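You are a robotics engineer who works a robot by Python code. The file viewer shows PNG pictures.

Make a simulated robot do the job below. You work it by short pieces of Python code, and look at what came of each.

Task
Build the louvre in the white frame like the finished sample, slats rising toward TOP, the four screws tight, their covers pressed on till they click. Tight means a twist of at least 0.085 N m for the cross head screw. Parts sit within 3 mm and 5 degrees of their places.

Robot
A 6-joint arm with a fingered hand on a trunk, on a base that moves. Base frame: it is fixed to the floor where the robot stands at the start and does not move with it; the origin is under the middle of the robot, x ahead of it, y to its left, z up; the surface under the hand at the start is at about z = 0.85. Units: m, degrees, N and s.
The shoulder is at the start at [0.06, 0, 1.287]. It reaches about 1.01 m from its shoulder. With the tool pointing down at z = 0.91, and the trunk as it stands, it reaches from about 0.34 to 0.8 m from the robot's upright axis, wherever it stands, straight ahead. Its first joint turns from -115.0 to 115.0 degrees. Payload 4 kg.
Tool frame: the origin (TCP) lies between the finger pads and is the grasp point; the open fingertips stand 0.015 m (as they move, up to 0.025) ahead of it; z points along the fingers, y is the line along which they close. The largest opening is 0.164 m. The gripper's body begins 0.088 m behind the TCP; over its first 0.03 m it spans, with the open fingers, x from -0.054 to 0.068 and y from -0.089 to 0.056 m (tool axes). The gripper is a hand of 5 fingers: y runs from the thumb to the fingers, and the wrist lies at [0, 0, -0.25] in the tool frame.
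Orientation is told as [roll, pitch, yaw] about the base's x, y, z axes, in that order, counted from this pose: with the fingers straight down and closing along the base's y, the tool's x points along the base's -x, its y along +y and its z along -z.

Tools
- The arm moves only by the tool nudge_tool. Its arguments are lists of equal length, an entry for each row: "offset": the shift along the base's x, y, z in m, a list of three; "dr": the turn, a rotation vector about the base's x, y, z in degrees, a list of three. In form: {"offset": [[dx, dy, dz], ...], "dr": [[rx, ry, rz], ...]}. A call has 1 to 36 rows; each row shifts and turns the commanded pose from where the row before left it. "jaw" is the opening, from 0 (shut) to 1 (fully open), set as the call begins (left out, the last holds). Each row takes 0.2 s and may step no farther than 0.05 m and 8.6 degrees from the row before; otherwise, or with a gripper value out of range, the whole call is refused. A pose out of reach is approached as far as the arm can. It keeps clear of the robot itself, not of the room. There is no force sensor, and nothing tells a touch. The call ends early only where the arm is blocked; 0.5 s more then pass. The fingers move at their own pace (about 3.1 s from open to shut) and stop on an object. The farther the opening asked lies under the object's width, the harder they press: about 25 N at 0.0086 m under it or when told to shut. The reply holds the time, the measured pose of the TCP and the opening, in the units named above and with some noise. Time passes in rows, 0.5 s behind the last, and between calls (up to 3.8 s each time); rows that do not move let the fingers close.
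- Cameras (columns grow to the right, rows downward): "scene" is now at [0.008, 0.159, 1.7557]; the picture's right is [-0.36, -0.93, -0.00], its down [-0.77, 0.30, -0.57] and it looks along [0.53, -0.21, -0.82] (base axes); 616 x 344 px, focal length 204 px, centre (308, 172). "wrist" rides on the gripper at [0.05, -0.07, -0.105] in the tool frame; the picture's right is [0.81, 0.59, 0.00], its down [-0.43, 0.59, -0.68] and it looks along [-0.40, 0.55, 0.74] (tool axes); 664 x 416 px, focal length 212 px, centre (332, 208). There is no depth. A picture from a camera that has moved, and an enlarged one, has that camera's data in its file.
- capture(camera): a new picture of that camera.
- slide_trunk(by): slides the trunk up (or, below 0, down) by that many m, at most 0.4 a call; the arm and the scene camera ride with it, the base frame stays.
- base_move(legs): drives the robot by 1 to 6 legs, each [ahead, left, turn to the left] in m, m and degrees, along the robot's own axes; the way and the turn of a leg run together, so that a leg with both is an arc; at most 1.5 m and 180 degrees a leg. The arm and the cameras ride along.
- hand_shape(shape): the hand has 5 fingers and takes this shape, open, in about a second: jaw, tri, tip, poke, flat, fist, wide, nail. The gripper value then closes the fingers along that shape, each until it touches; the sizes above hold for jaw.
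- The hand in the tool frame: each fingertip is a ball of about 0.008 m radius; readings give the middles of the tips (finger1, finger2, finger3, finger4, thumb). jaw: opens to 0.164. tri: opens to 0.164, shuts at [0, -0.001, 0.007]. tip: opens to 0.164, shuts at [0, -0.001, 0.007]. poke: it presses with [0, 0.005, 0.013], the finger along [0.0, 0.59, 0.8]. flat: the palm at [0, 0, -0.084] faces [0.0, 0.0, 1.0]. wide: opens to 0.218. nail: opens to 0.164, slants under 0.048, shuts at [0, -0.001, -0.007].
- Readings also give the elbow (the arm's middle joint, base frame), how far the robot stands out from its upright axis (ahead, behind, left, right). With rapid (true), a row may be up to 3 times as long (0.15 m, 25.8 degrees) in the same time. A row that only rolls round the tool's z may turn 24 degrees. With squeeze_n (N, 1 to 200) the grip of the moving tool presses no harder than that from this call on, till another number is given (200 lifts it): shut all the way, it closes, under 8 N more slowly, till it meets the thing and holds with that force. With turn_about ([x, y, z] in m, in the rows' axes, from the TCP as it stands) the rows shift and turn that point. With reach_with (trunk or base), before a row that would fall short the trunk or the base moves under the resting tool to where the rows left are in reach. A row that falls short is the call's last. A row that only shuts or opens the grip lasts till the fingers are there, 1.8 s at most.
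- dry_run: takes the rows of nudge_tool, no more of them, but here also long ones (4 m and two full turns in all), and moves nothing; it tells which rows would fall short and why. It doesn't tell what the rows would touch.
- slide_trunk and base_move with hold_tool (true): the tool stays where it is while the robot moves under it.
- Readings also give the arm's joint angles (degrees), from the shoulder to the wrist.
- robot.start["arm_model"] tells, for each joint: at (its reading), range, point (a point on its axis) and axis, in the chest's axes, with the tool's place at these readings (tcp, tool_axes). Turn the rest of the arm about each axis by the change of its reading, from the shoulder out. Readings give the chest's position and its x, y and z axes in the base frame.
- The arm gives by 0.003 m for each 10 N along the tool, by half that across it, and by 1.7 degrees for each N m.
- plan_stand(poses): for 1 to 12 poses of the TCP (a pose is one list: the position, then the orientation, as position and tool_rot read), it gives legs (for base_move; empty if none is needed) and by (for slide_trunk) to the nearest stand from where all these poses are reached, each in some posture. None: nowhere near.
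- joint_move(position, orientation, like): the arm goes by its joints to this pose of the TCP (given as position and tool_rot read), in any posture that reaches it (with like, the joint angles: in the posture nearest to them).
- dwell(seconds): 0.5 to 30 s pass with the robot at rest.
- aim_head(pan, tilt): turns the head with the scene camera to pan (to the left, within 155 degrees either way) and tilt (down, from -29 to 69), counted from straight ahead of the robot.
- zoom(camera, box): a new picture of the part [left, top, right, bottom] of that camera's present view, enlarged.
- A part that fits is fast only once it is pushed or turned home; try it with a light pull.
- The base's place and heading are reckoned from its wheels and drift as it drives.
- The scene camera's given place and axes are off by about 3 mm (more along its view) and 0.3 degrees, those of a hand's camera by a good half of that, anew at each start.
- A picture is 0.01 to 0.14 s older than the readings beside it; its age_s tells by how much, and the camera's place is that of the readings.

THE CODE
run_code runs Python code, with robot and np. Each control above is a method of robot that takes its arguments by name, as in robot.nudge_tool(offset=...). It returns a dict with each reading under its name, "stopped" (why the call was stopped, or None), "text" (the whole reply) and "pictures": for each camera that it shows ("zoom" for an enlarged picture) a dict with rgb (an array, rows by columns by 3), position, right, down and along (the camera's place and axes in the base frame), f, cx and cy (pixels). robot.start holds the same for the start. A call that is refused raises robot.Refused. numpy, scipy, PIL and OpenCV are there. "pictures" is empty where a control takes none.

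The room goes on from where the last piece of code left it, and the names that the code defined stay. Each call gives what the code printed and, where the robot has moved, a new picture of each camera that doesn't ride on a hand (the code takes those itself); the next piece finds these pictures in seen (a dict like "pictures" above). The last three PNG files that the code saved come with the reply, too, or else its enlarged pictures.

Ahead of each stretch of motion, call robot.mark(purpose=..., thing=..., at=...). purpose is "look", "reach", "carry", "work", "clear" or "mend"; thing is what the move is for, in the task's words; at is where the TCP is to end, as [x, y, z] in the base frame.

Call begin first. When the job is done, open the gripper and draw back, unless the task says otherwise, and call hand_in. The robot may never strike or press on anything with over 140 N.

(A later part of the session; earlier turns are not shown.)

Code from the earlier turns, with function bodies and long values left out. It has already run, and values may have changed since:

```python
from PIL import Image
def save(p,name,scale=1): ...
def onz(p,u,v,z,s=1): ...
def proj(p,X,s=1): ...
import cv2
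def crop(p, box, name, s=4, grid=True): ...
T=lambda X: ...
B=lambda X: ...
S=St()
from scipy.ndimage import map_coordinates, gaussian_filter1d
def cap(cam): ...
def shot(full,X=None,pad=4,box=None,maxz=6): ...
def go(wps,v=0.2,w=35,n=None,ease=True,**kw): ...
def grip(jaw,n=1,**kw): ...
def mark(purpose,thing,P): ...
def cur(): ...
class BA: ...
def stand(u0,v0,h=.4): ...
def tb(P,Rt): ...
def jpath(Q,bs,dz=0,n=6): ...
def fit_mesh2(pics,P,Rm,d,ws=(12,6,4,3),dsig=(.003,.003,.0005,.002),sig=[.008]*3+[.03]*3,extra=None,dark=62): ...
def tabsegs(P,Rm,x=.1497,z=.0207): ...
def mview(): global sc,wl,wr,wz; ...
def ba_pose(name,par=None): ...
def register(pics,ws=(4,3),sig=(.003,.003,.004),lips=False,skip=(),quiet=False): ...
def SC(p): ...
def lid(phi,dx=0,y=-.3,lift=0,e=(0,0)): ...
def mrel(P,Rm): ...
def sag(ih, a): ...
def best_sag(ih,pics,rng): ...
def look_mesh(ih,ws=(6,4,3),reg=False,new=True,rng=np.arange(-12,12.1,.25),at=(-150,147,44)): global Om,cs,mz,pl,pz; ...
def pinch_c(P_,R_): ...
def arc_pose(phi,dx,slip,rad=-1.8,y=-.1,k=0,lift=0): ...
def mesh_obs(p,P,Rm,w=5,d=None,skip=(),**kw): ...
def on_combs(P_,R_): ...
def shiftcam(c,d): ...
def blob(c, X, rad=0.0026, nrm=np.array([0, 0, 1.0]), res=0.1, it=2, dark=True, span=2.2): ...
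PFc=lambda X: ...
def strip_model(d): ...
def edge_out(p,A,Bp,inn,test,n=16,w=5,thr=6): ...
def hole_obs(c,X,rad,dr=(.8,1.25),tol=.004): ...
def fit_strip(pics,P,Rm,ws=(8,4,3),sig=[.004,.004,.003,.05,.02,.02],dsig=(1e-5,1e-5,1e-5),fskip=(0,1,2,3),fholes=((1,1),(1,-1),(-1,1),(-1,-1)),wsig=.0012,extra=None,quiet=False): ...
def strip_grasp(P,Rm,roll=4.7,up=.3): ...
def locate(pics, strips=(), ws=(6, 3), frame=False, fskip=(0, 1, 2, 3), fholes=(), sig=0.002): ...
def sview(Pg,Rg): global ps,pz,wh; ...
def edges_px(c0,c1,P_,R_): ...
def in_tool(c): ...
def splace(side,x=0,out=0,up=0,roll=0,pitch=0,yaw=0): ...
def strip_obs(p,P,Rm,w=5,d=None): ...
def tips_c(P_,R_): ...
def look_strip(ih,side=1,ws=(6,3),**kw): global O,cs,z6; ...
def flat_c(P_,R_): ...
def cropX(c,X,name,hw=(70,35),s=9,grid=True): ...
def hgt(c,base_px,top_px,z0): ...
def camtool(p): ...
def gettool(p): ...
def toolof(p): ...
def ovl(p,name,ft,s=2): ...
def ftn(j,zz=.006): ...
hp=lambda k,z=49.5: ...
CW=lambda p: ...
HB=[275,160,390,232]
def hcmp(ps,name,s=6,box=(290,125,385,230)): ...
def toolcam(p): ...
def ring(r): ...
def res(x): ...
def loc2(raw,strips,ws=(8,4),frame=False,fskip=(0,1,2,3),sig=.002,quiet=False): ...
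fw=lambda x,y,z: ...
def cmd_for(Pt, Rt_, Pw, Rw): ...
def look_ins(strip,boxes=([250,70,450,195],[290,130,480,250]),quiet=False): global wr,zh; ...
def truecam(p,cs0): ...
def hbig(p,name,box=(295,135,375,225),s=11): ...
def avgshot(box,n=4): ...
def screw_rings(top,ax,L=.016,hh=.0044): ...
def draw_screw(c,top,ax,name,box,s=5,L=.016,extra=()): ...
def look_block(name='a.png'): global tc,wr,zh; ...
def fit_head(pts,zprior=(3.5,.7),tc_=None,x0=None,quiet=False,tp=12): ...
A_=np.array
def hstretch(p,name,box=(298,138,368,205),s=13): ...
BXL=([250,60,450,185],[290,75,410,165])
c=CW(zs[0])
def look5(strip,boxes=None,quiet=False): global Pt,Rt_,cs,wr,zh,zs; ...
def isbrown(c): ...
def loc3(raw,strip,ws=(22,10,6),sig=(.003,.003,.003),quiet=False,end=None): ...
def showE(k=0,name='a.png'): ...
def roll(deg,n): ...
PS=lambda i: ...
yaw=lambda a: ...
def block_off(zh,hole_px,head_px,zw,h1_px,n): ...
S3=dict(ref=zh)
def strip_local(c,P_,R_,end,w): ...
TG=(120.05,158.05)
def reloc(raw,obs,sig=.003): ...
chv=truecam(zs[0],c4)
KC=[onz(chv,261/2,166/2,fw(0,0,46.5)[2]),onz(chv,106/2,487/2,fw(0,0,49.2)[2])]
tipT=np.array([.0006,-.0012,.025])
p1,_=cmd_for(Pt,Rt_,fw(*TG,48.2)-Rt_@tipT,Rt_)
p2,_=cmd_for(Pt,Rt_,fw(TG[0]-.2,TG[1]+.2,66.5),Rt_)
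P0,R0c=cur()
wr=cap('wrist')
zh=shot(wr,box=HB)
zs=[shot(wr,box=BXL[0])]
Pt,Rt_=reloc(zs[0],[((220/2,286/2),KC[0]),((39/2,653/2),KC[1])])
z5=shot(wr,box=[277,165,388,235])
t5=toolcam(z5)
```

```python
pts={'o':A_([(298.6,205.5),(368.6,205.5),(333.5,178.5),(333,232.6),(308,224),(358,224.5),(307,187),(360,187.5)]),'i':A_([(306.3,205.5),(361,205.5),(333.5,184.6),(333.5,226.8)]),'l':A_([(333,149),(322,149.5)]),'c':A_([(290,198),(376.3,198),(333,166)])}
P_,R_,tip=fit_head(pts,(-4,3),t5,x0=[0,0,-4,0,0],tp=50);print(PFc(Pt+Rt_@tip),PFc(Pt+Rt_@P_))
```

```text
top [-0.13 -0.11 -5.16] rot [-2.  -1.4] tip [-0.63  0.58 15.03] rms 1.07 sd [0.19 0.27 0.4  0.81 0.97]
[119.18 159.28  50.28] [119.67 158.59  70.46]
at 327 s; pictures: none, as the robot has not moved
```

```python
P0,R0c=cur();mark('mend','third screw',T(fw(*TG,66)))
go([(P0+np.array([.45,-.55,.3])/1000,R0c)],n=1,ease=False)
wr=cap('wrist');zs=[shot(wr,box=BXL[0])];save(zs[0],'a.png',2)
z5=shot(wr,box=[277,165,388,235]);crop(z5,(285,130,385,250),'b.png',8)
```

```text
t 327.0 stopped None | TCP(table) [0.7494 0.1247 0.9187] cmd-meas mm [4.4 1.6 0.2] rot err [ 0.49 -0.03 -0.36] w 0.0022 q [ -20.   65.    0.   66.    0.   50. -131.] chest z 1.2861
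at 327 s; pictures: scene, a.png, b.png
```

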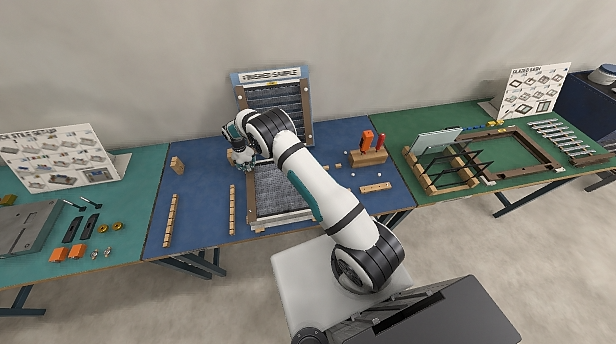

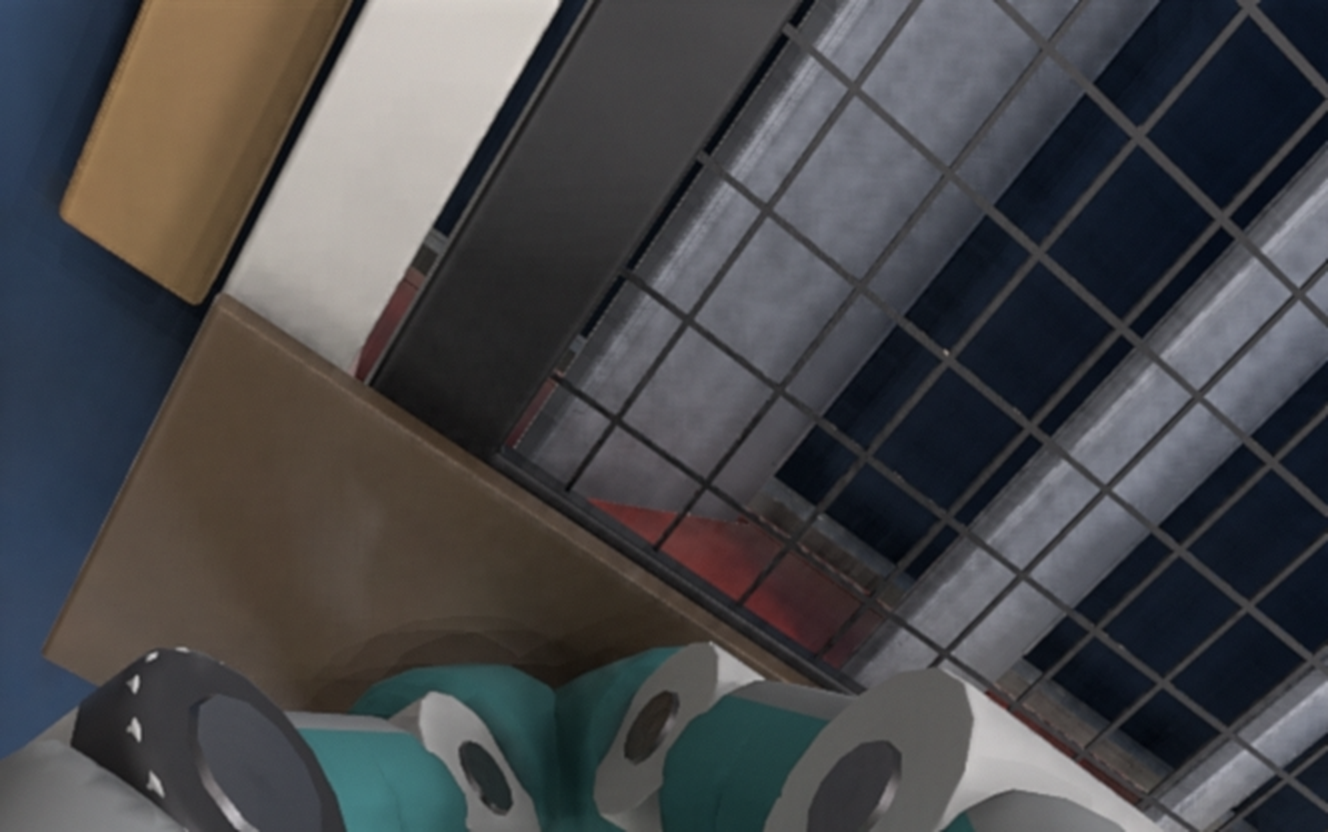

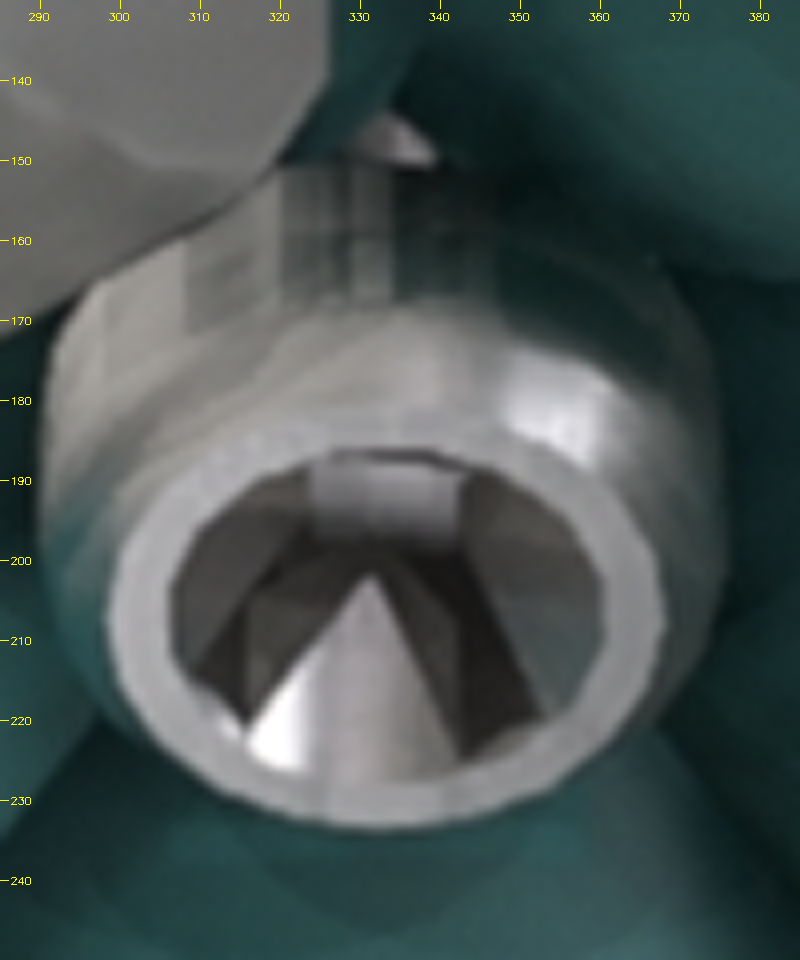

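```python
Pt,Rt_=reloc(zs[0],[((222/2,292/2),KC[0]),((43/2,657/2),KC[1])])
grip(.068,n=2)
wr=cap('wrist');zh=shot(wr,box=HB);save(zh,'a.png',2);hbig(zh,'b.png',box=(285,130,385,230),s=9);print(S.r['fingertips'])
```

```text
TCP frame [119.91 158.05  65.58] true-pic [ 0.9 -1.2 -2.2] true-cmd [-4.1 -3.5 -3.1] res [ 0.1  0.1 -0.1 -0.1]
t 328.4 stopped None | TCP(table) [0.7494 0.1247 0.9187] cmd-meas mm [4.4 1.6 0.2] rot err [ 0.49 -0.03 -0.36] w 0.0101 q [ -20.   65.    0.   66.    0.   50. -131.] chest z 1.2861
[[0.0136, -0.0042, 0.0074], [0.0078, 0.0111, 0.0062], [-0.008, 0.0103, 0.0069], [-0.0124, -0.0042, 0.0058], [0.0001, -0.0131, 0.0074]]
at 328 s; pictures: scene, a.png, t.png, b.png
```

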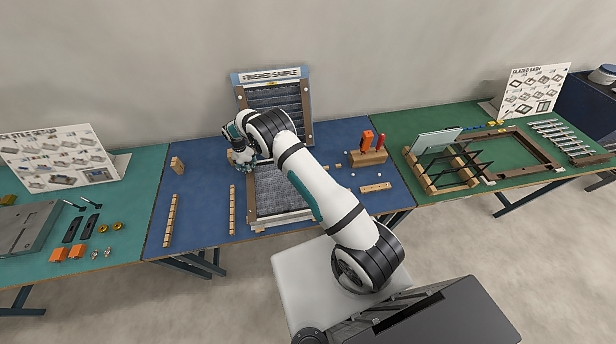

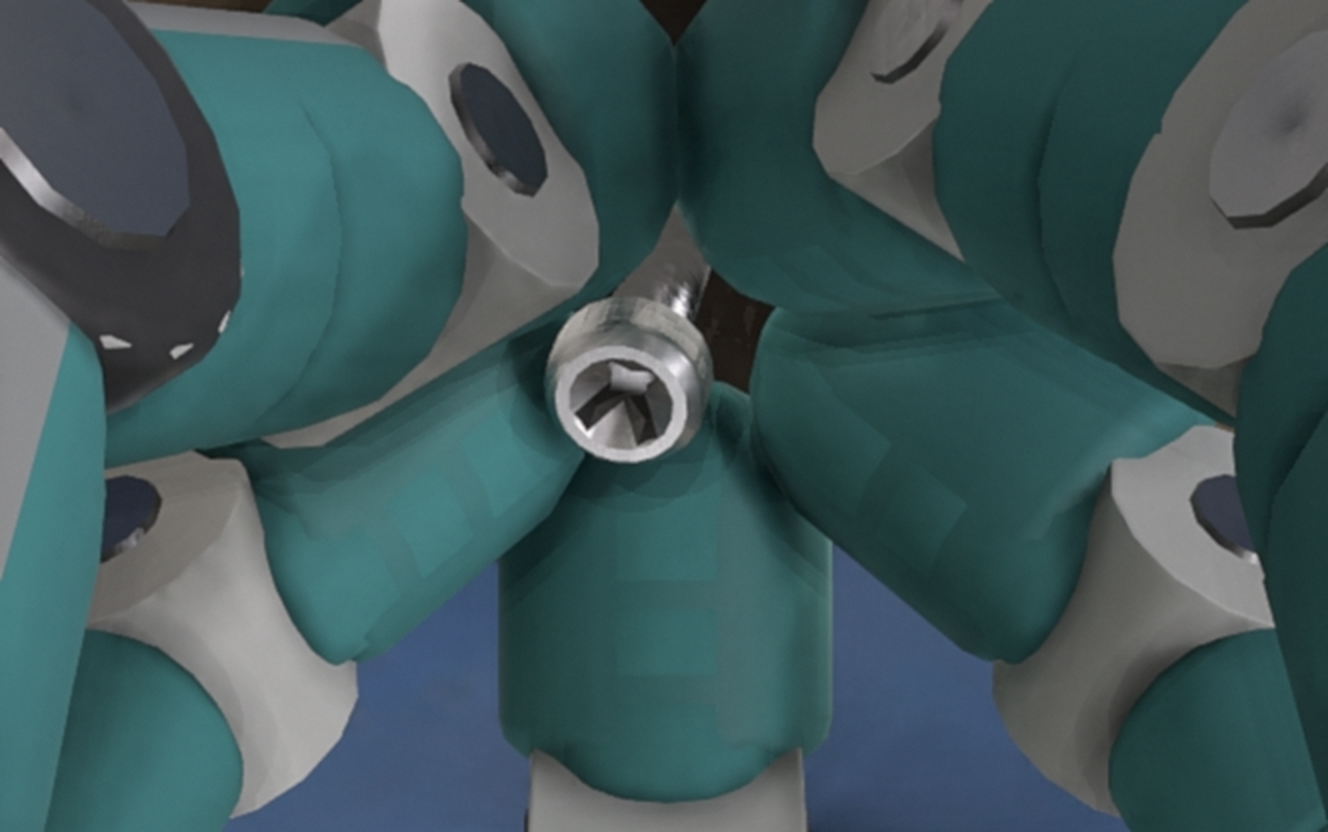

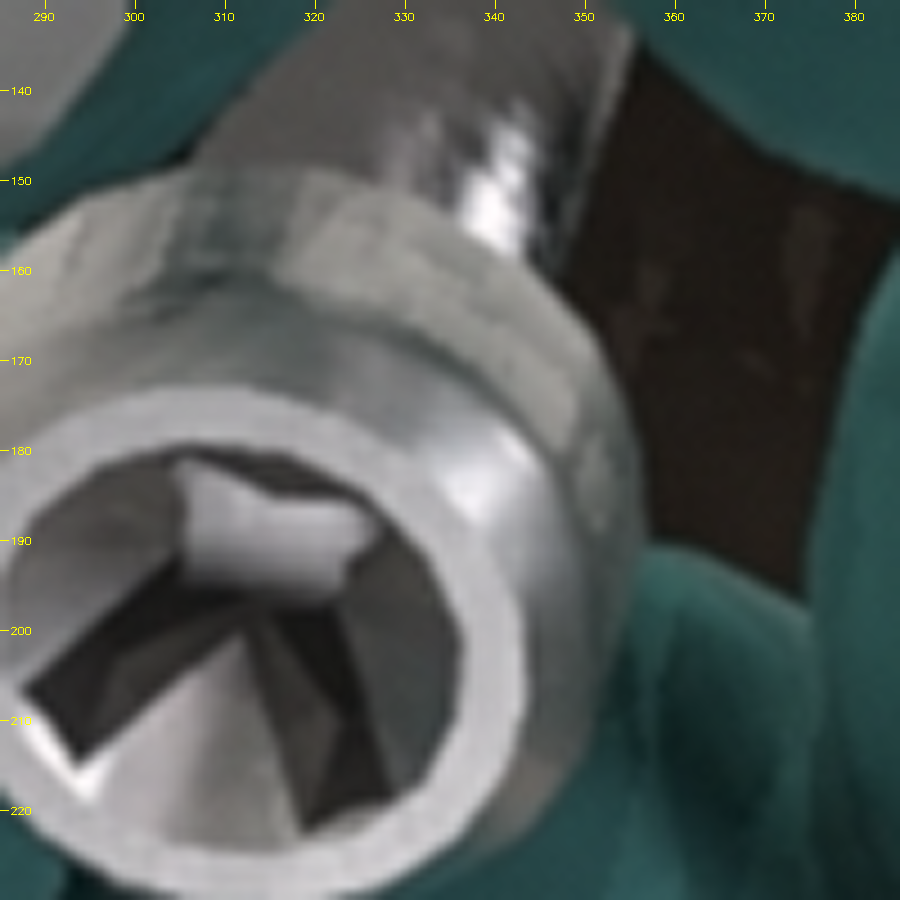

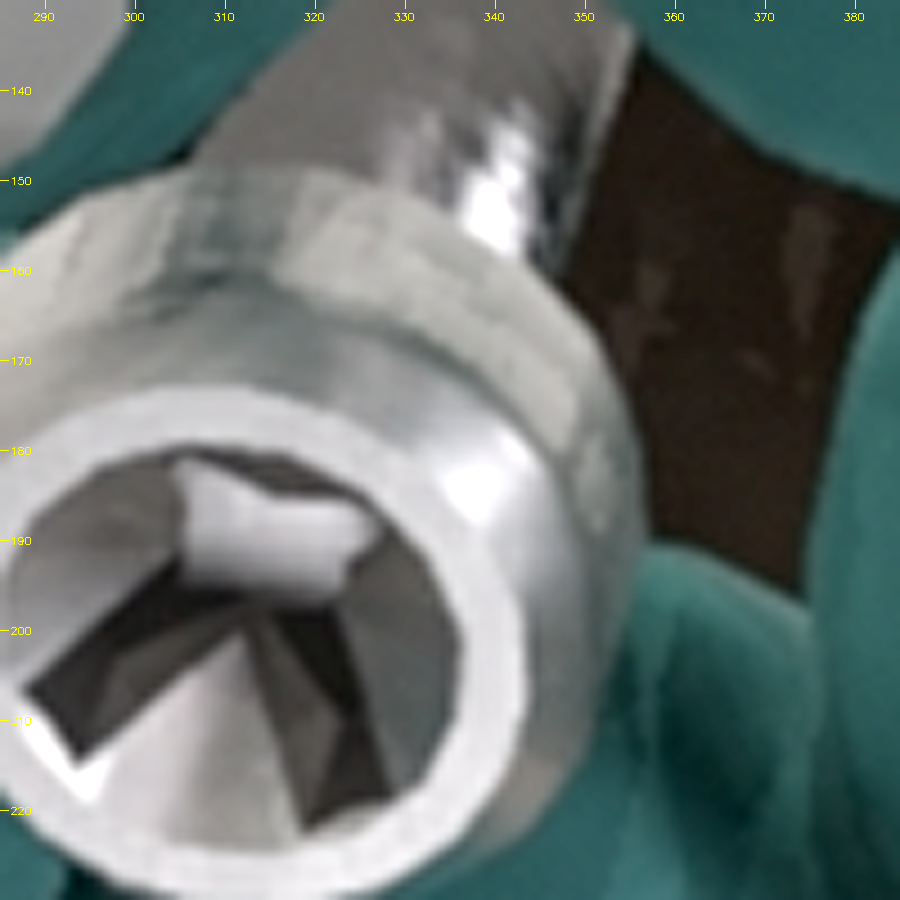

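```python
pts={'o':A_([(277,201),(343.6,204),(308,172.7),(312,230.5),(335,186),(337,221)]),'i':A_([(284.3,201),(336.6,203),(308,179.3),(311,224.5)]),'l':A_([(313,148.3),(328,151),(343,158.7),(351,168),(356.5,184),(295,151.5)]),'c':A_([(312,161.5),(330,168),(273,195)])}
P_,R_,tip=fit_head(pts,(-1,3),None,x0=[0,-3,-1,-10,0],tp=50);print('tip',PFc(Pt+Rt_@tip),'top',PFc(Pt+Rt_@P_))
for zp in(-2.5,-1,.5):
    P_,R_,tip=fit_head(pts,(zp,.05),None,x0=[0,-3,zp,-10,0],tp=50,quiet=True);print(zp,'tip',PFc(Pt+Rt_@tip),'top',PFc(Pt+Rt_@P_))
```

```text
top [-1.52 -2.44 -1.9 ] rot [-12.6   2.8] tip [-0.56  1.97 17.79] rms 0.98 sd [0.17 0.24 0.38 0.73 0.65]
tip [118.23 159.25  47.79] top [122.72 158.66  67.48]
-2.5 tip [118.49 158.86  48.38] top [122.98 158.29  68.07]
-1 tip [117.85 159.82  46.91] top [122.34 159.23  66.59]
0.5 tip [117.22 160.79  45.43] top [121.7  160.18  65.12]
at 328 s; pictures: none, as the robot has not moved
```

```python
P_,R_,tip=fit_head(pts,(-1,3),None,x0=[0,-3,-1,-10,0],tp=50)
zz=avgshot([277,150,388,220]);tz=toolcam(zz);tz['rgb']=np.clip((zz['rgb']/255.)**.5*300-30,0,255).astype(np.uint8)
Hh=Rt_.T@(fw(119.98,158.33,49.5)-(Pt+B([.00045,-.00065,.0011])));print(Hh*1000)
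draw_screw(tz,P_,-R_[:,2],'a.png',(260,120,400,310),s=5,extra=[Hh+ring(.0031)[::5]])
```

```text
top [-1.52 -2.44 -1.9 ] rot [-12.6   2.8] tip [-0.56  1.97 17.79] rms 0.98 sd [0.17 0.24 0.38 0.73 0.65]
diff [3.01, 7.15, 6.03, 1.89]
[-0.7356  0.66   17.1792]
at 328 s; pictures: a.png
```

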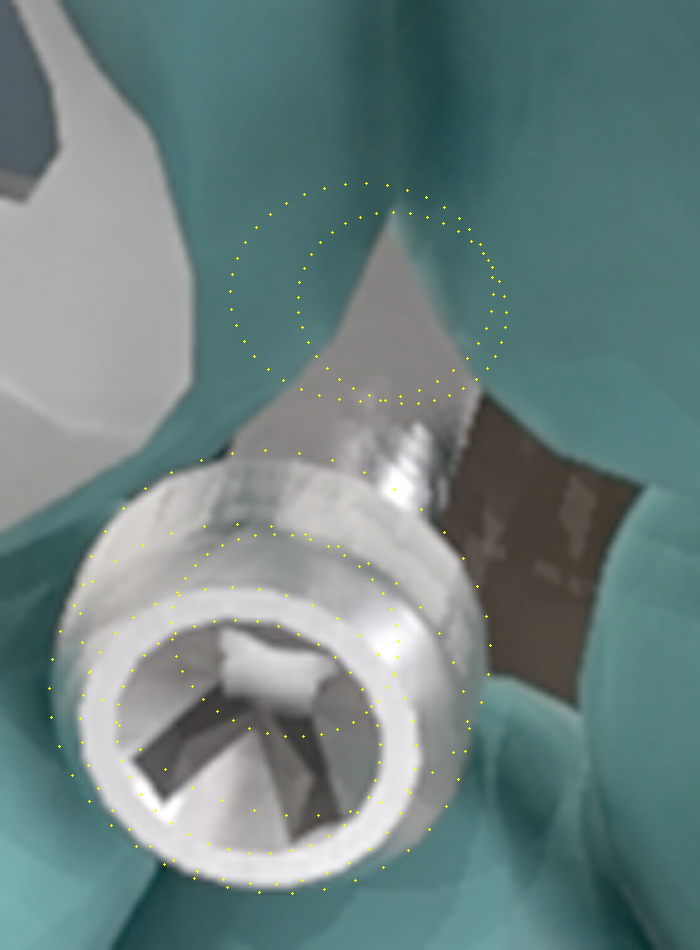

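```python
S3['d1']=zh
P0,R0c=cur()
go([(P0+np.array([0,0,1.6])/1000,R0c)],n=3,ease=False)
wr=cap('wrist');zh=shot(wr,box=HB);zs=[shot(wr,box=BXL[0])];save(zs[0],'a.png',2);hcmp([S3['d1'],zh],'b.png',s=6,box=(265,125,380,240));print(S.r['fingertips'])
```

```text
t 329.3 stopped None | TCP(table) [0.7504 0.124  0.9205] cmd-meas mm [ 3.4  2.4 -0. ] rot err [ 0.43  0.1  -0.36] w 0.0101 q [ -20.   64.    0.   66.    0.   50. -131.] chest z 1.2861
[[0.0136, -0.0042, 0.0074], [0.0078, 0.0111, 0.0062], [-0.008, 0.0103, 0.0069], [-0.0124, -0.0042, 0.0058], [0.0001, -0.0131, 0.0074]]
at 329 s; pictures: scene, a.png, t.png, b.png
```

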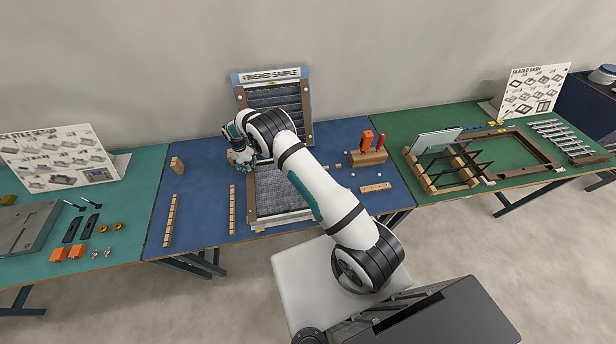

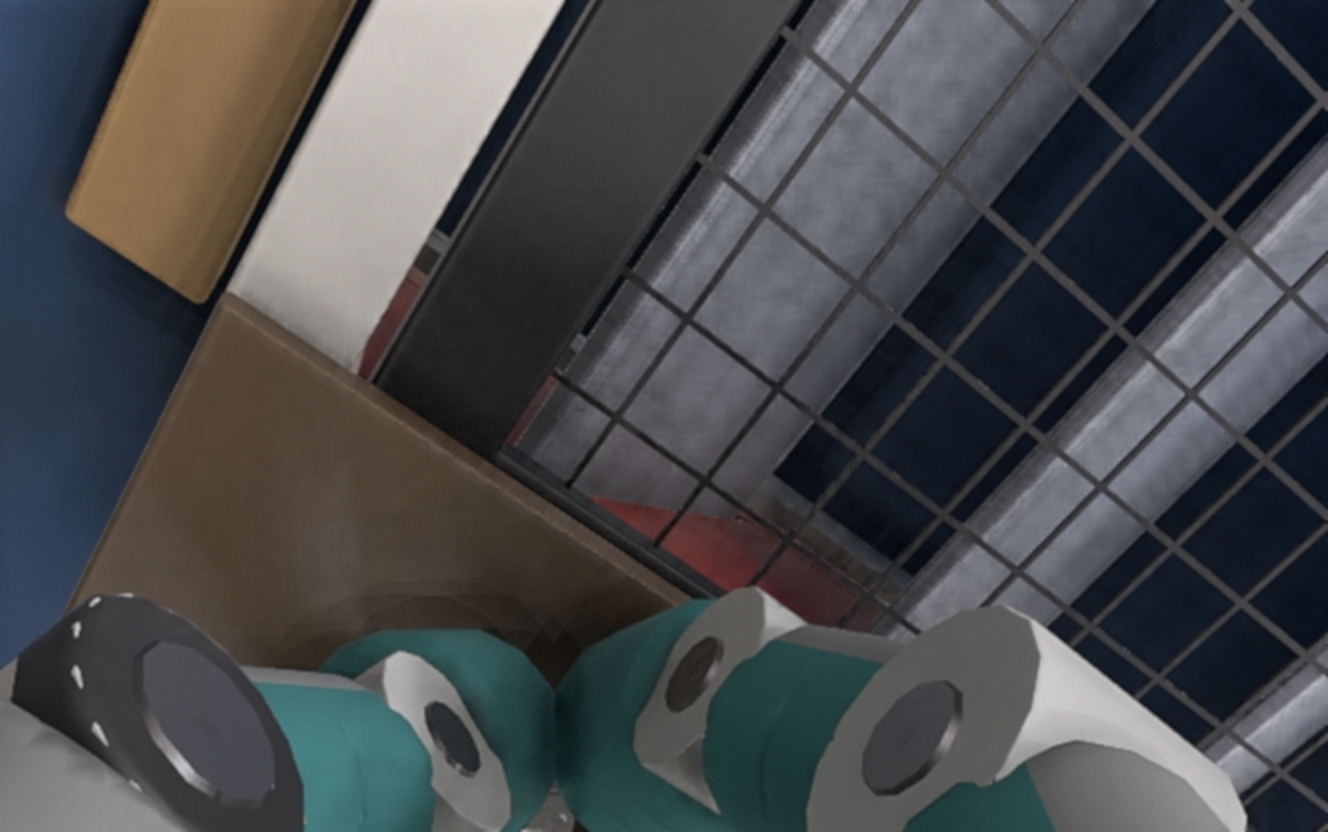

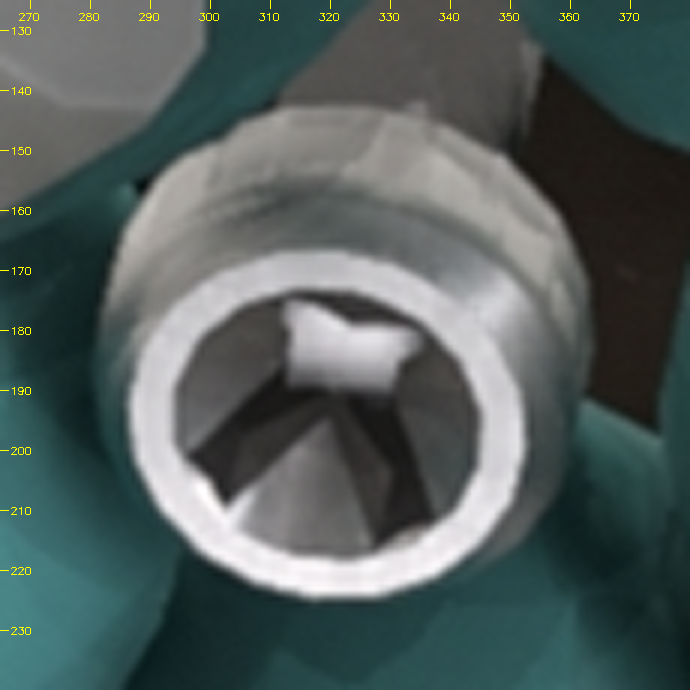

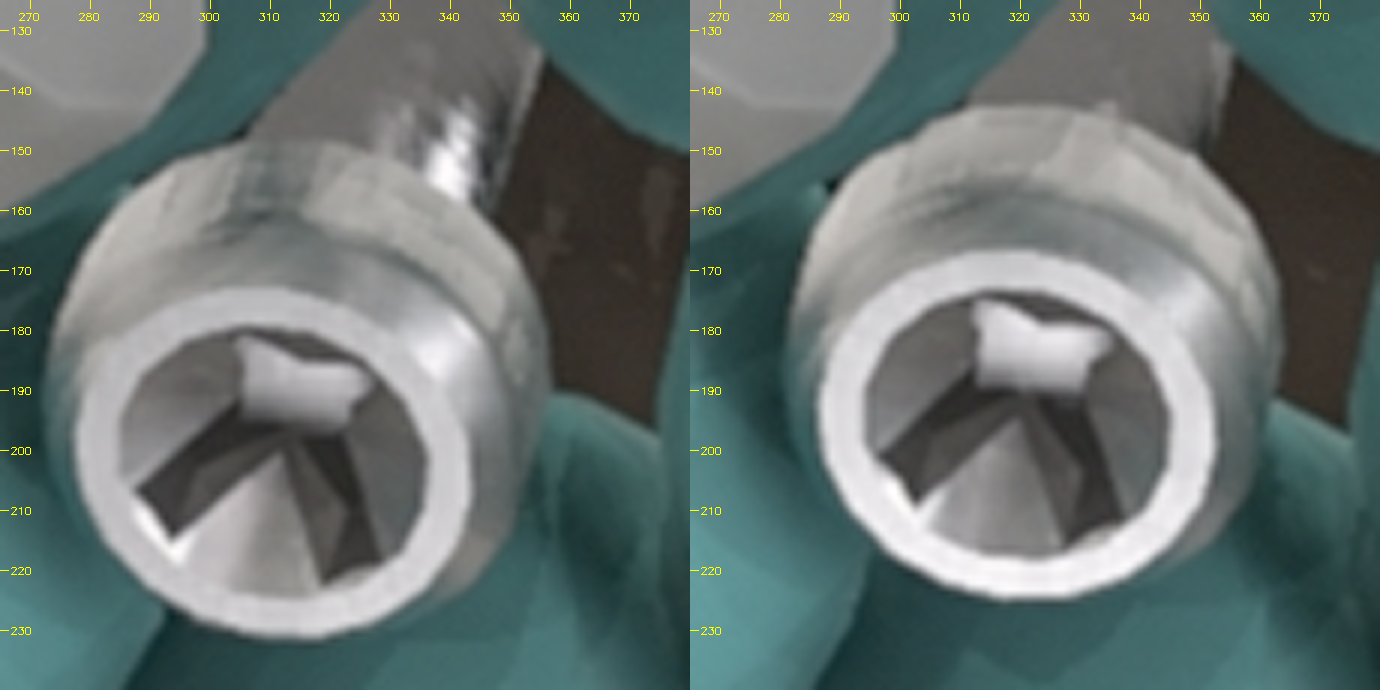

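```python
pts={'o':A_([(286.3,193),(352.7,197),(318,166.3),(321,224.9),(296,176),(344,215.5),(342,176.5),(297,215.5)]),'i':A_([(294,194),(345.3,197),(318,173.2),(321,218)]),'l':A_([(320,142.3),(335,144),(349,151),(358,160),(363.5,180),(300,147)]),'c':A_([(318,155.7),(280.5,188)])}
P_,R_,tip=fit_head(pts,(0,3),None,x0=[0,-3,0,-10,0],tp=50)
Pt,Rt_=reloc(zs[0],[((226/2,291/2),KC[0])]+[((x/2,y/2),onz(truecam(zs0_,c) if False else cK,*q0,fw(0,0,46)[2])) for (x,y),q0 in []]) if False else (Pt,Rt_)
S3['d2']=zh
P0,R0c=cur()
go([(P0+np.array([0,0,4.2])/1000,R0c)],n=5,ease=False)
wr=cap('wrist');zh=shot(wr,box=HB);zs=[shot(wr,box=BXL[0])];save(zs[0],'a.png',2);hcmp([S3['d2'],zh],'b.png',s=6,box=(265,115,380,230));print(S.r['fingertips'])
```

```text
top [-0.55 -2.06 -1.15] rot [-10.4  -0.3] tip [-0.67  1.57 18.72] rms 0.86 sd [0.17 0.22 0.36 0.66 0.65]
t 330.6 stopped None | TCP(table) [0.7494 0.1236 0.9239] cmd-meas mm [4.5 2.8 0.8] rot err [ 0.4   0.01 -0.36] w 0.0101 q [ -20.   64.    0.   66.    0.   50. -131.] chest z 1.2861
[[0.0136, -0.0042, 0.0074], [0.0078, 0.0111, 0.0062], [-0.008, 0.0103, 0.0069], [-0.0124, -0.0042, 0.0058], [0.0001, -0.0131, 0.0074]]
at 331 s; pictures: scene, a.png, t.png, b.png
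```

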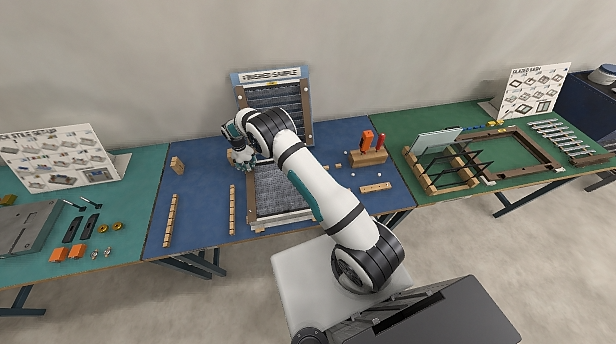

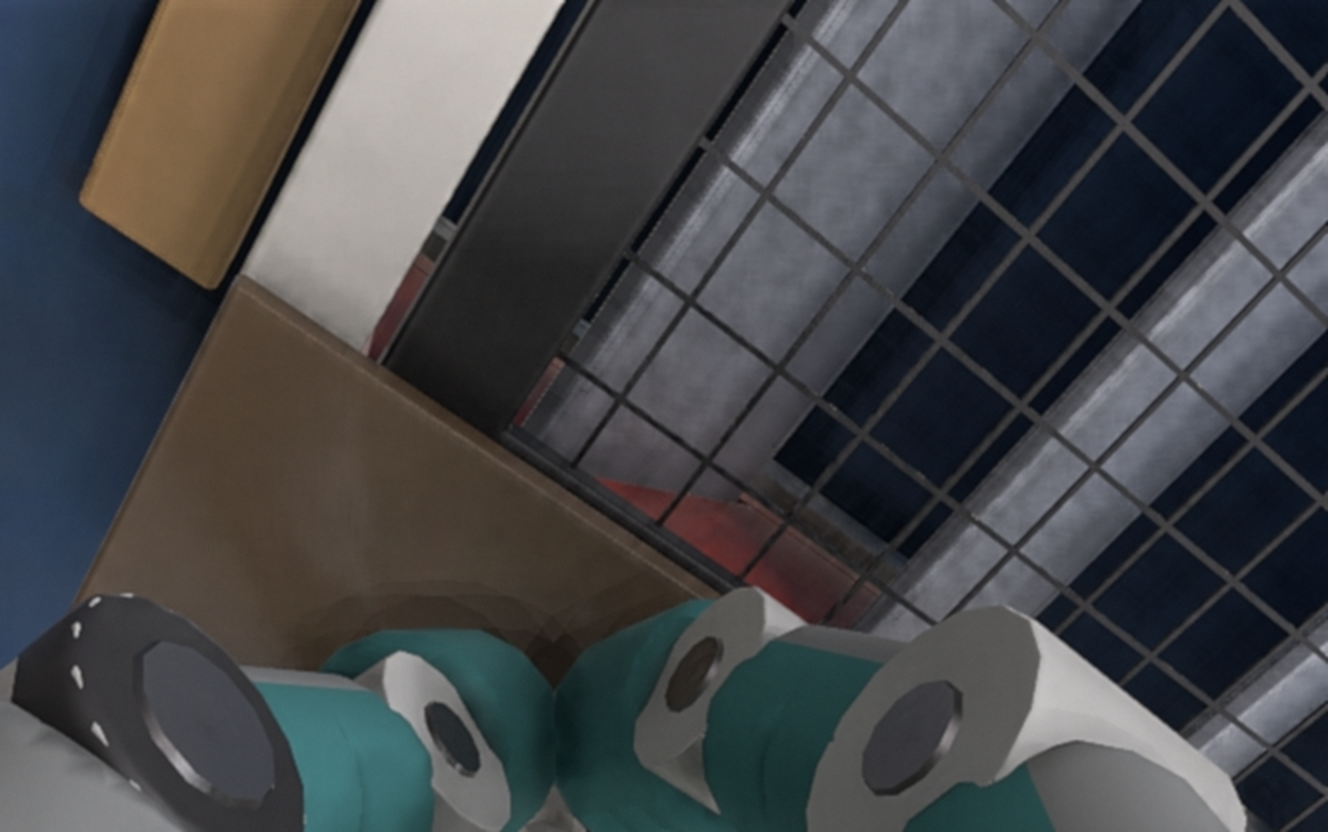

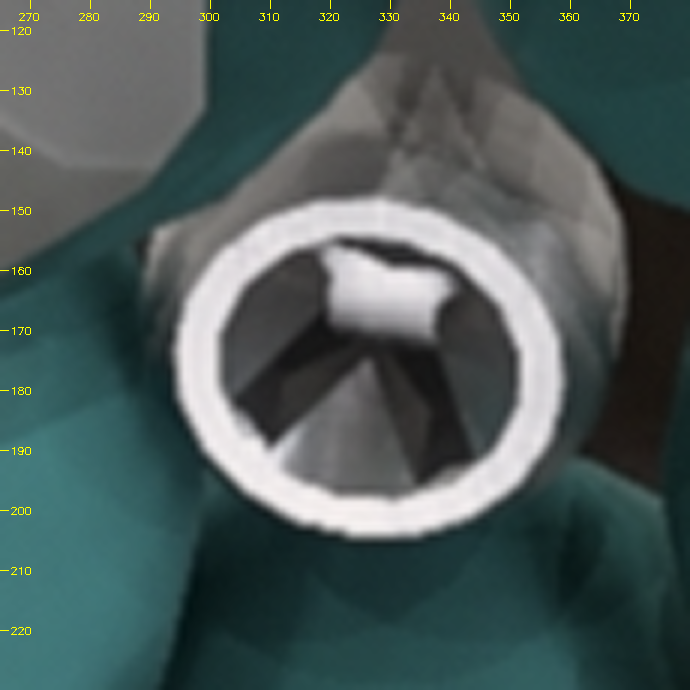

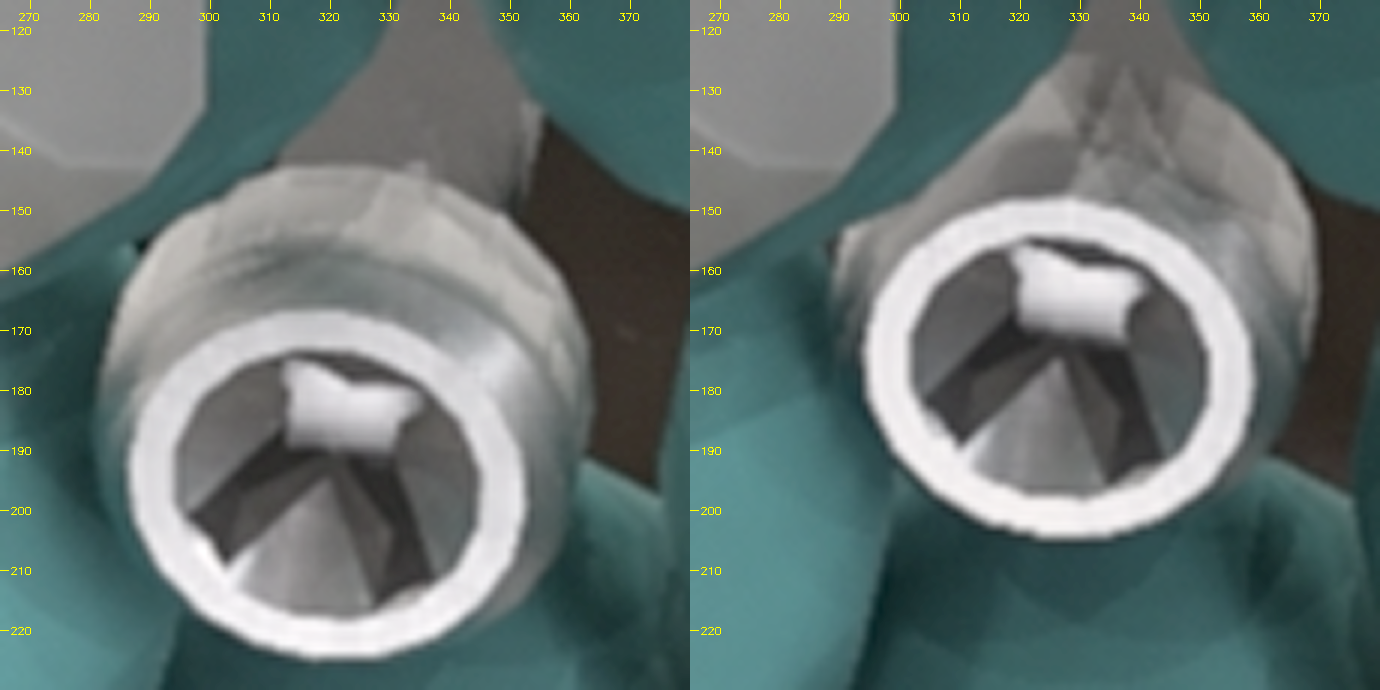

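```python
pts={'o':A_([(294,174),(359.2,178),(326,147.7),(328,204.8),(303.5,157.5),(350.5,196),(349,157),(304,195.5)]),'i':A_([(301.5,175),(351.7,177),(326,154.3),(328,197.8)]),'l':A_([(330,123.7),(345,127.5),(358,135),(367,147),(369.8,160)]),'c':A_([(325,137.5),(288.5,165)])}
P_,R_,tip=fit_head(pts,(2,3),None,x0=[0,-1,2,-8,0],tp=50)
# mesh nodes as extra landmarks: track them from the hover picture
def track(c0,c1,X,hw=9,sr=9):
    # c0 true camera, c1 guess; compares patches rectified on the level plane through X
    t=np.arange(-hw-sr,hw+sr+1)*.00025;U,V=np.meshgrid(t,t);G=X+np.stack([U,V,0*U],-1)
    def smp(c): q=proj(c,G);return map_coordinates(c['rgb'].astype(np.float32).mean(2),[q[...,1]-.5,q[...,0]-.5],order=1,mode='nearest').astype(np.float32)
    a=smp(c0)[sr:-sr,sr:-sr];m=cv2.matchTemplate(smp(c1),a,cv2.TM_CCOEFF_NORMED);j,i=np.unravel_index(m.argmax(),m.shape)
    if not(0<i<2*sr and 0<j<2*sr): return None
    di=(m[j,i-1]-m[j,i+1])/(2*(m[j,i-1]-2*m[j,i]+m[j,i+1]));dj=(m[j-1,i]-m[j+1,i])/(2*(m[j-1,i]-2*m[j,i]+m[j+1,i]))
    return proj(c1,X+np.array([i+di-sr,j+dj-sr,0])*.00025),m.max()
LM=[KC[0]]+[onz(chv,x/2,y/2,fw(0,0,zz_)[2]) for x,y,zz_ in((490,310,45.5),(385,247,45.5),(665,339,44.5),(592,283,44.5),(722,255,44.5),(868,374,44.5),(1001,342,44.5),(932,421,44.5),(1071,255,44.5),(791,163,44.5),(1126,449,44.5))]
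def reloc2(raw,c0,LM,guess):
    c=CW(raw);P0_,R0_=toolof(raw);c=dict(c);c['position']=c['position']+guess
    obs=[(t[0],X) for X in LM for t in [track(c0,c,X)] if t is not None and t[1]>.6];print('  tracked',len(obs))
    return reloc(raw,obs)
Pt,Rt_=reloc2(zs[0],chv,LM,B([.0005,-.0014,-.0005]));print('tip',PFc(Pt+Rt_@tip),'top',PFc(Pt+Rt_@P_))
```

```text
top [-0.14 -1.31  2.74] rot [-9.9 -0.1] tip [-0.17  2.15 22.64] rms 0.97 sd [0.18 0.25 0.41 0.8  0.65]
  tracked 0
Traceback (most recent call last):
  File "code259", line 17, in <module>
    Pt,Rt_=reloc2(zs[0],chv,LM,B([.0005,-.0014,-.0005]));print('tip',PFc(Pt+Rt_@tip),'top',PFc(Pt+Rt_@P_))
           ~~~~~~^^^^^^^^^^^^^^^^^^^^^^^^^^^^^^^^^^^^^^^
  File "code259", line 16, in reloc2
    return reloc(raw,obs)
  File "code248", line 3, in reloc
    o=least_squares(lambda x:np.r_[np.concatenate([(proj(c,X-x*.001)-q)/.5 for q,X in obs]),x/sig/1000],np.zeros(3));Pt=P_+o.x*.001
  File "code248", line 3, in <lambda>
    o=least_squares(lambda x:np.r_[np.concatenate([(proj(c,X-x*.001)-q)/.5 for q,X in obs]),x/sig/1000],np.zeros(3));Pt=P_+o.x*.001
                                   ~~~~~~~~~~~~~~^^^^^^^^^^^^^^^^^^^^^^^^^^^^^^^^^^^^^^^^^^
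ValueError: need at least one array to concatenate
at 331 s; pictures: none, as the robot has not moved
```

```python
c=dict(CW(zs[0]));c['position']=c['position']+B([.0005,-.0014,-.0005])
im=cv2.resize(zs[0]['rgb'],None,fx=2,fy=2,interpolation=cv2.INTER_CUBIC)
for X in LM:
    q=proj(c,X)*2;print(q.round(0),end=' ');cv2.circle(im,(int(round(q[0])),int(round(q[1]))),2,(255,255,0),-1)
Image.fromarray(im).save('a.png')
```

```text
[233. 265.] [501. 425.] [379. 355.] [704. 456.] [620. 394.] [772. 364.] [938. 495.] [1093.  460.] [1010.  546.] [1180.  364.] [855. 261.] [1232.  577.]
at 331 s; pictures: a.png
```

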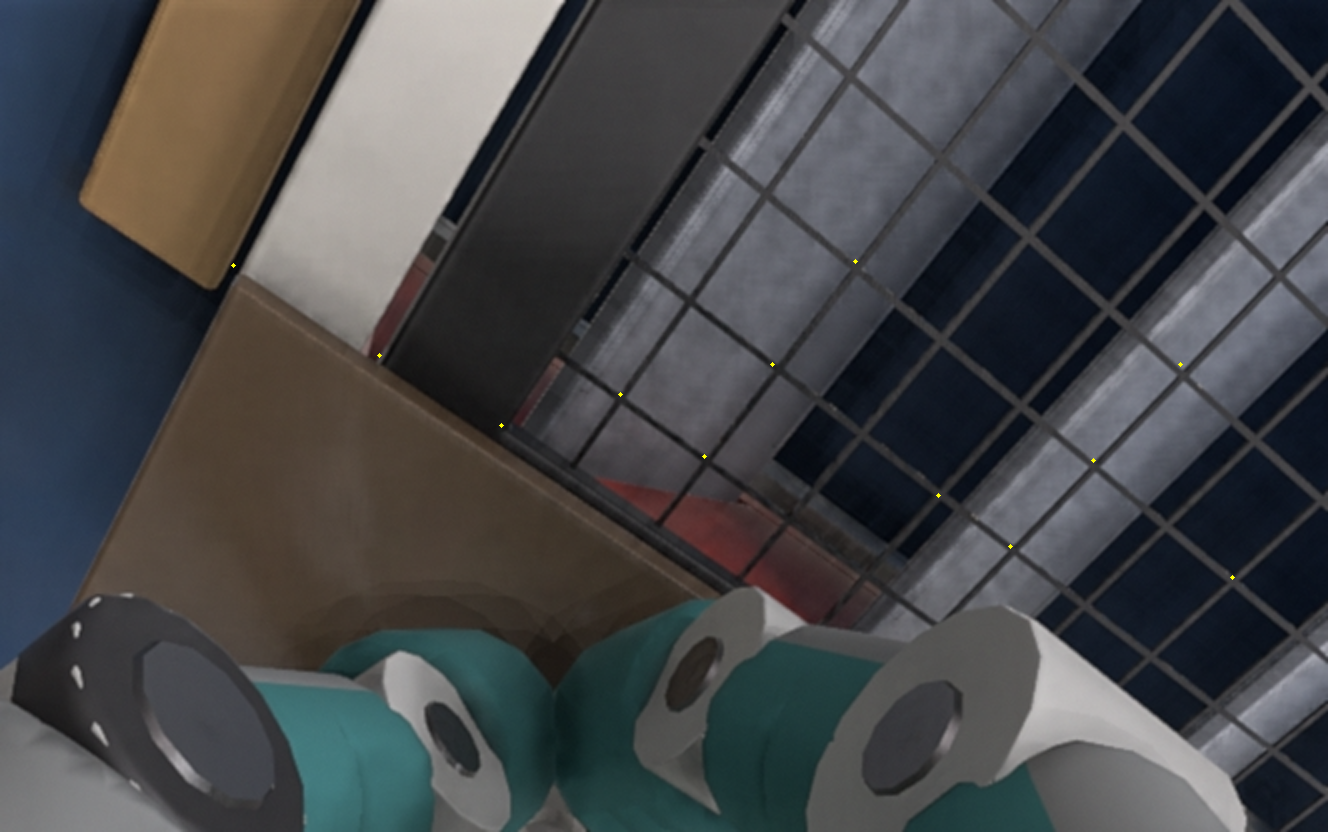

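```python
qs=[(242,273),None,None,(706,463),(621,398),(776,371),(941,498),(1096,466),(1013,551),(1184,373),(857,269),(1235,582)]
Pt,Rt_=reloc(zs[0],[((q[0]/2,q[1]/2),X) for q,X in zip(qs,LM) if q]);print('tip',PFc(Pt+Rt_@tip),'top',PFc(Pt+Rt_@P_))
cK=CW(zs[0]);cK['position']=cK['position']+Pt-toolof(zs[0])[0]
LM2=[onz(cK,q[0]/2,q[1]/2,X[2]) for q,X in zip(qs,LM) if q]+[onz(cK,503/2,430/2,fw(0,0,45.5)[2])]
```

```text
TCP frame [120.34 157.57  73.11] true-pic [ 1.2 -1.7 -0.4] true-cmd [-3.7 -4.  -1.3] res [-2.5 -0.3  1.6 -1.   3.2  2.8 -0.3 -0.8 -0.2  2.4 -0.1 -0.1 -0.5  0.3 -2.2 -2.2  1.9 -0.7 -0.9 -0.2]
tip [118.41 158.48  50.46] top [121.62 157.28  70.37]
at 331 s; pictures: none, as the robot has not moved
```

```python
S3['d3']=zh
P0,R0c=cur()
go([(P0+np.array([-3.0,1.1,1.2])/1000,R0c)],n=4,ease=False)
wr=cap('wrist');zh=shot(wr,box=HB);zs=[shot(wr,box=BXL[0])];hbig(zh,'b.png',box=(285,115,385,215),s=9)
Pt,Rt_=reloc2(zs[0],cK,LM2,B([.0012,-.0017,-.0004]))
```

```text
t 331.7 stopped None | TCP(table) [0.7473 0.1243 0.9251] cmd-meas mm [3.5 3.2 0.8] rot err [ 0.4   0.01 -0.46] w 0.0101 q [ -20.   64.    0.   67.    0.   50. -130.] chest z 1.2861
  tracked 11
  TCP frame [117.7  157.89  73.69] true-pic [ 1.4 -0.7 -1.5] true-cmd [-3.3 -4.8 -2. ] res [-0.6  0.3  0.   0.2  0.4  0.3  0.3  0.3 -0.1 -0.3 -0.1 -0.1 -0.1 -0.2  0.2 -0.2 -0.2  0.3  0.1 -0.6  0.2 -0.1]
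at 332 s; pictures: scene, t.png, b.png
```

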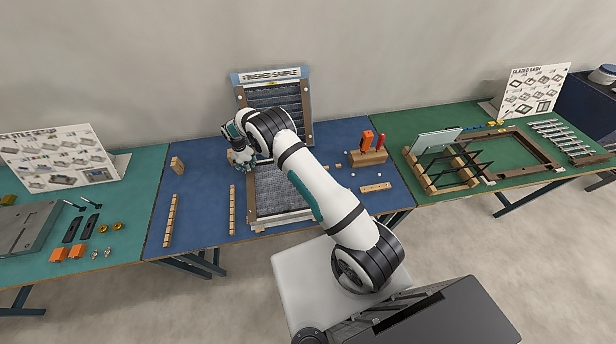

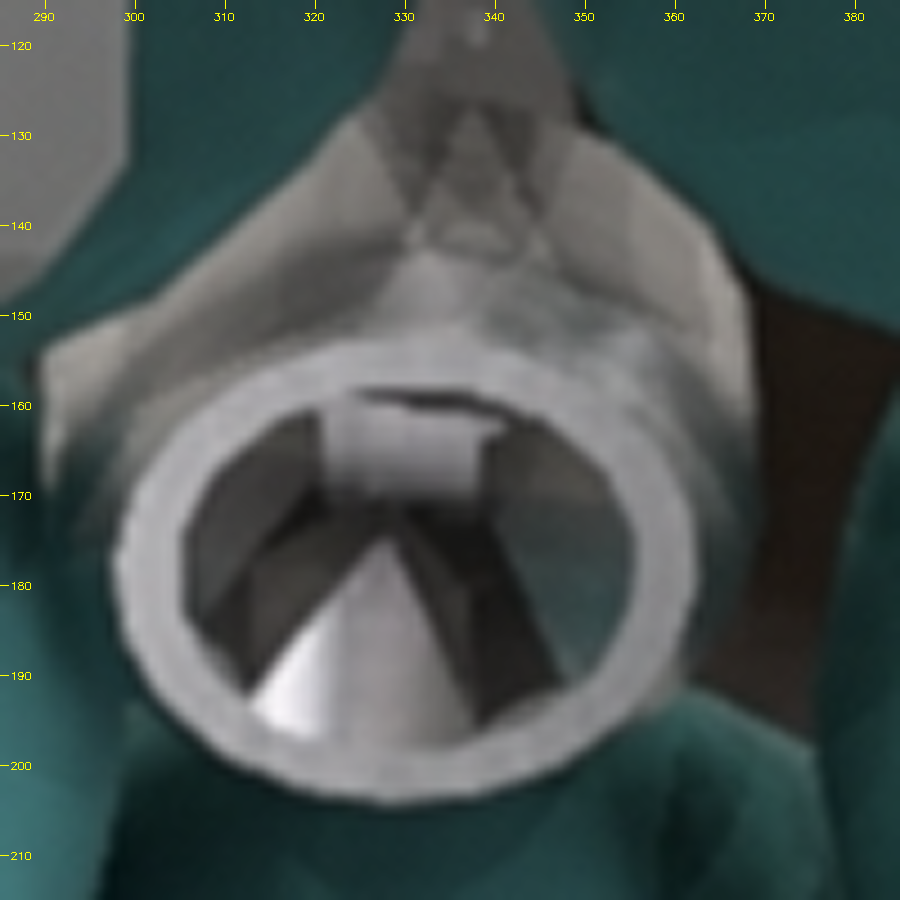

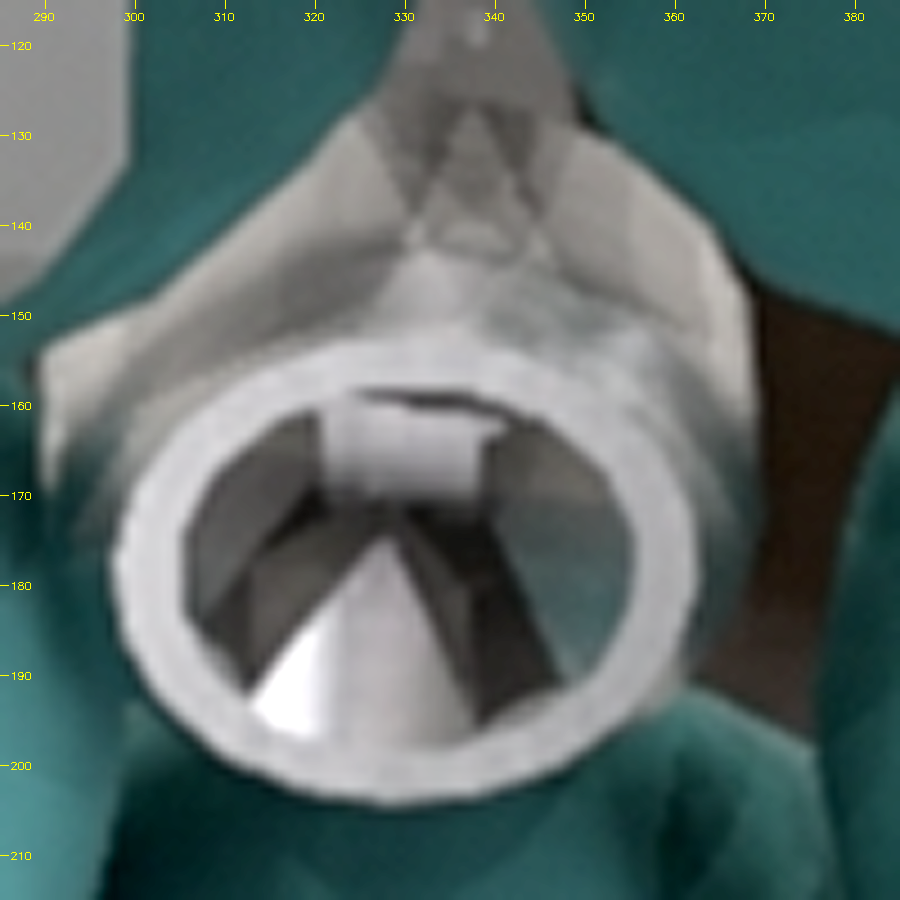

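```python
P0,R0c=cur()
go([(P0+np.array([.2,-.2,1.3])/1000,R0c)],n=1,ease=False)
wr=cap('wrist');S3['d4']=shot(wr,box=HB)
grip(0,n=1,squeeze_n=2)
wr=cap('wrist');zh=shot(wr,box=HB);S3['d5']=zh;zs=[shot(wr,box=BXL[0])];hcmp([S3['d4'],zh],'b.png',s=8,box=(292,130,372,210));print(S.r['fingertips'])
Pt,Rt_=reloc2(zs[0],cK,LM2,B([.0012,-.0012,-.001]))
```

```text
t 332.2 stopped None | TCP(table) [0.747  0.1251 0.9267] cmd-meas mm [4.  2.1 0.5] rot err [ 0.43  0.1  -0.46] w 0.0101 q [ -20.   63.    0.   67.    0.   50. -130.] chest z 1.2861
t 332.9 stopped None | TCP(table) [0.747  0.125  0.9272] cmd-meas mm [ 4.   2.2 -0. ] rot err [ 0.43  0.1  -0.36] w 0.001 q [ -20.   63.    0.   67.    0.   50. -130.] chest z 1.2862
[[0.0105, -0.0038, 0.0093], [0.0065, 0.0099, 0.0072], [-0.0071, 0.0087, 0.0076], [-0.0102, -0.0025, 0.0078], [0.0001, -0.0098, 0.0067]]
  tracked 11
  TCP frame [117.43 158.26  76.18] true-pic [ 1.4 -1.3 -1.3] true-cmd [-3.8 -4.2 -0.8] res [-0.6  0.4  0.1  0.   0.4  0.2  0.3 -0.1 -0.2 -0.3 -0.   0.2 -0.2 -0.2  0.1 -0.  -0.2 -0.1 -0.1 -0.1  0.4 -0.1]
at 333 s; pictures: scene, t.png, b.png
```

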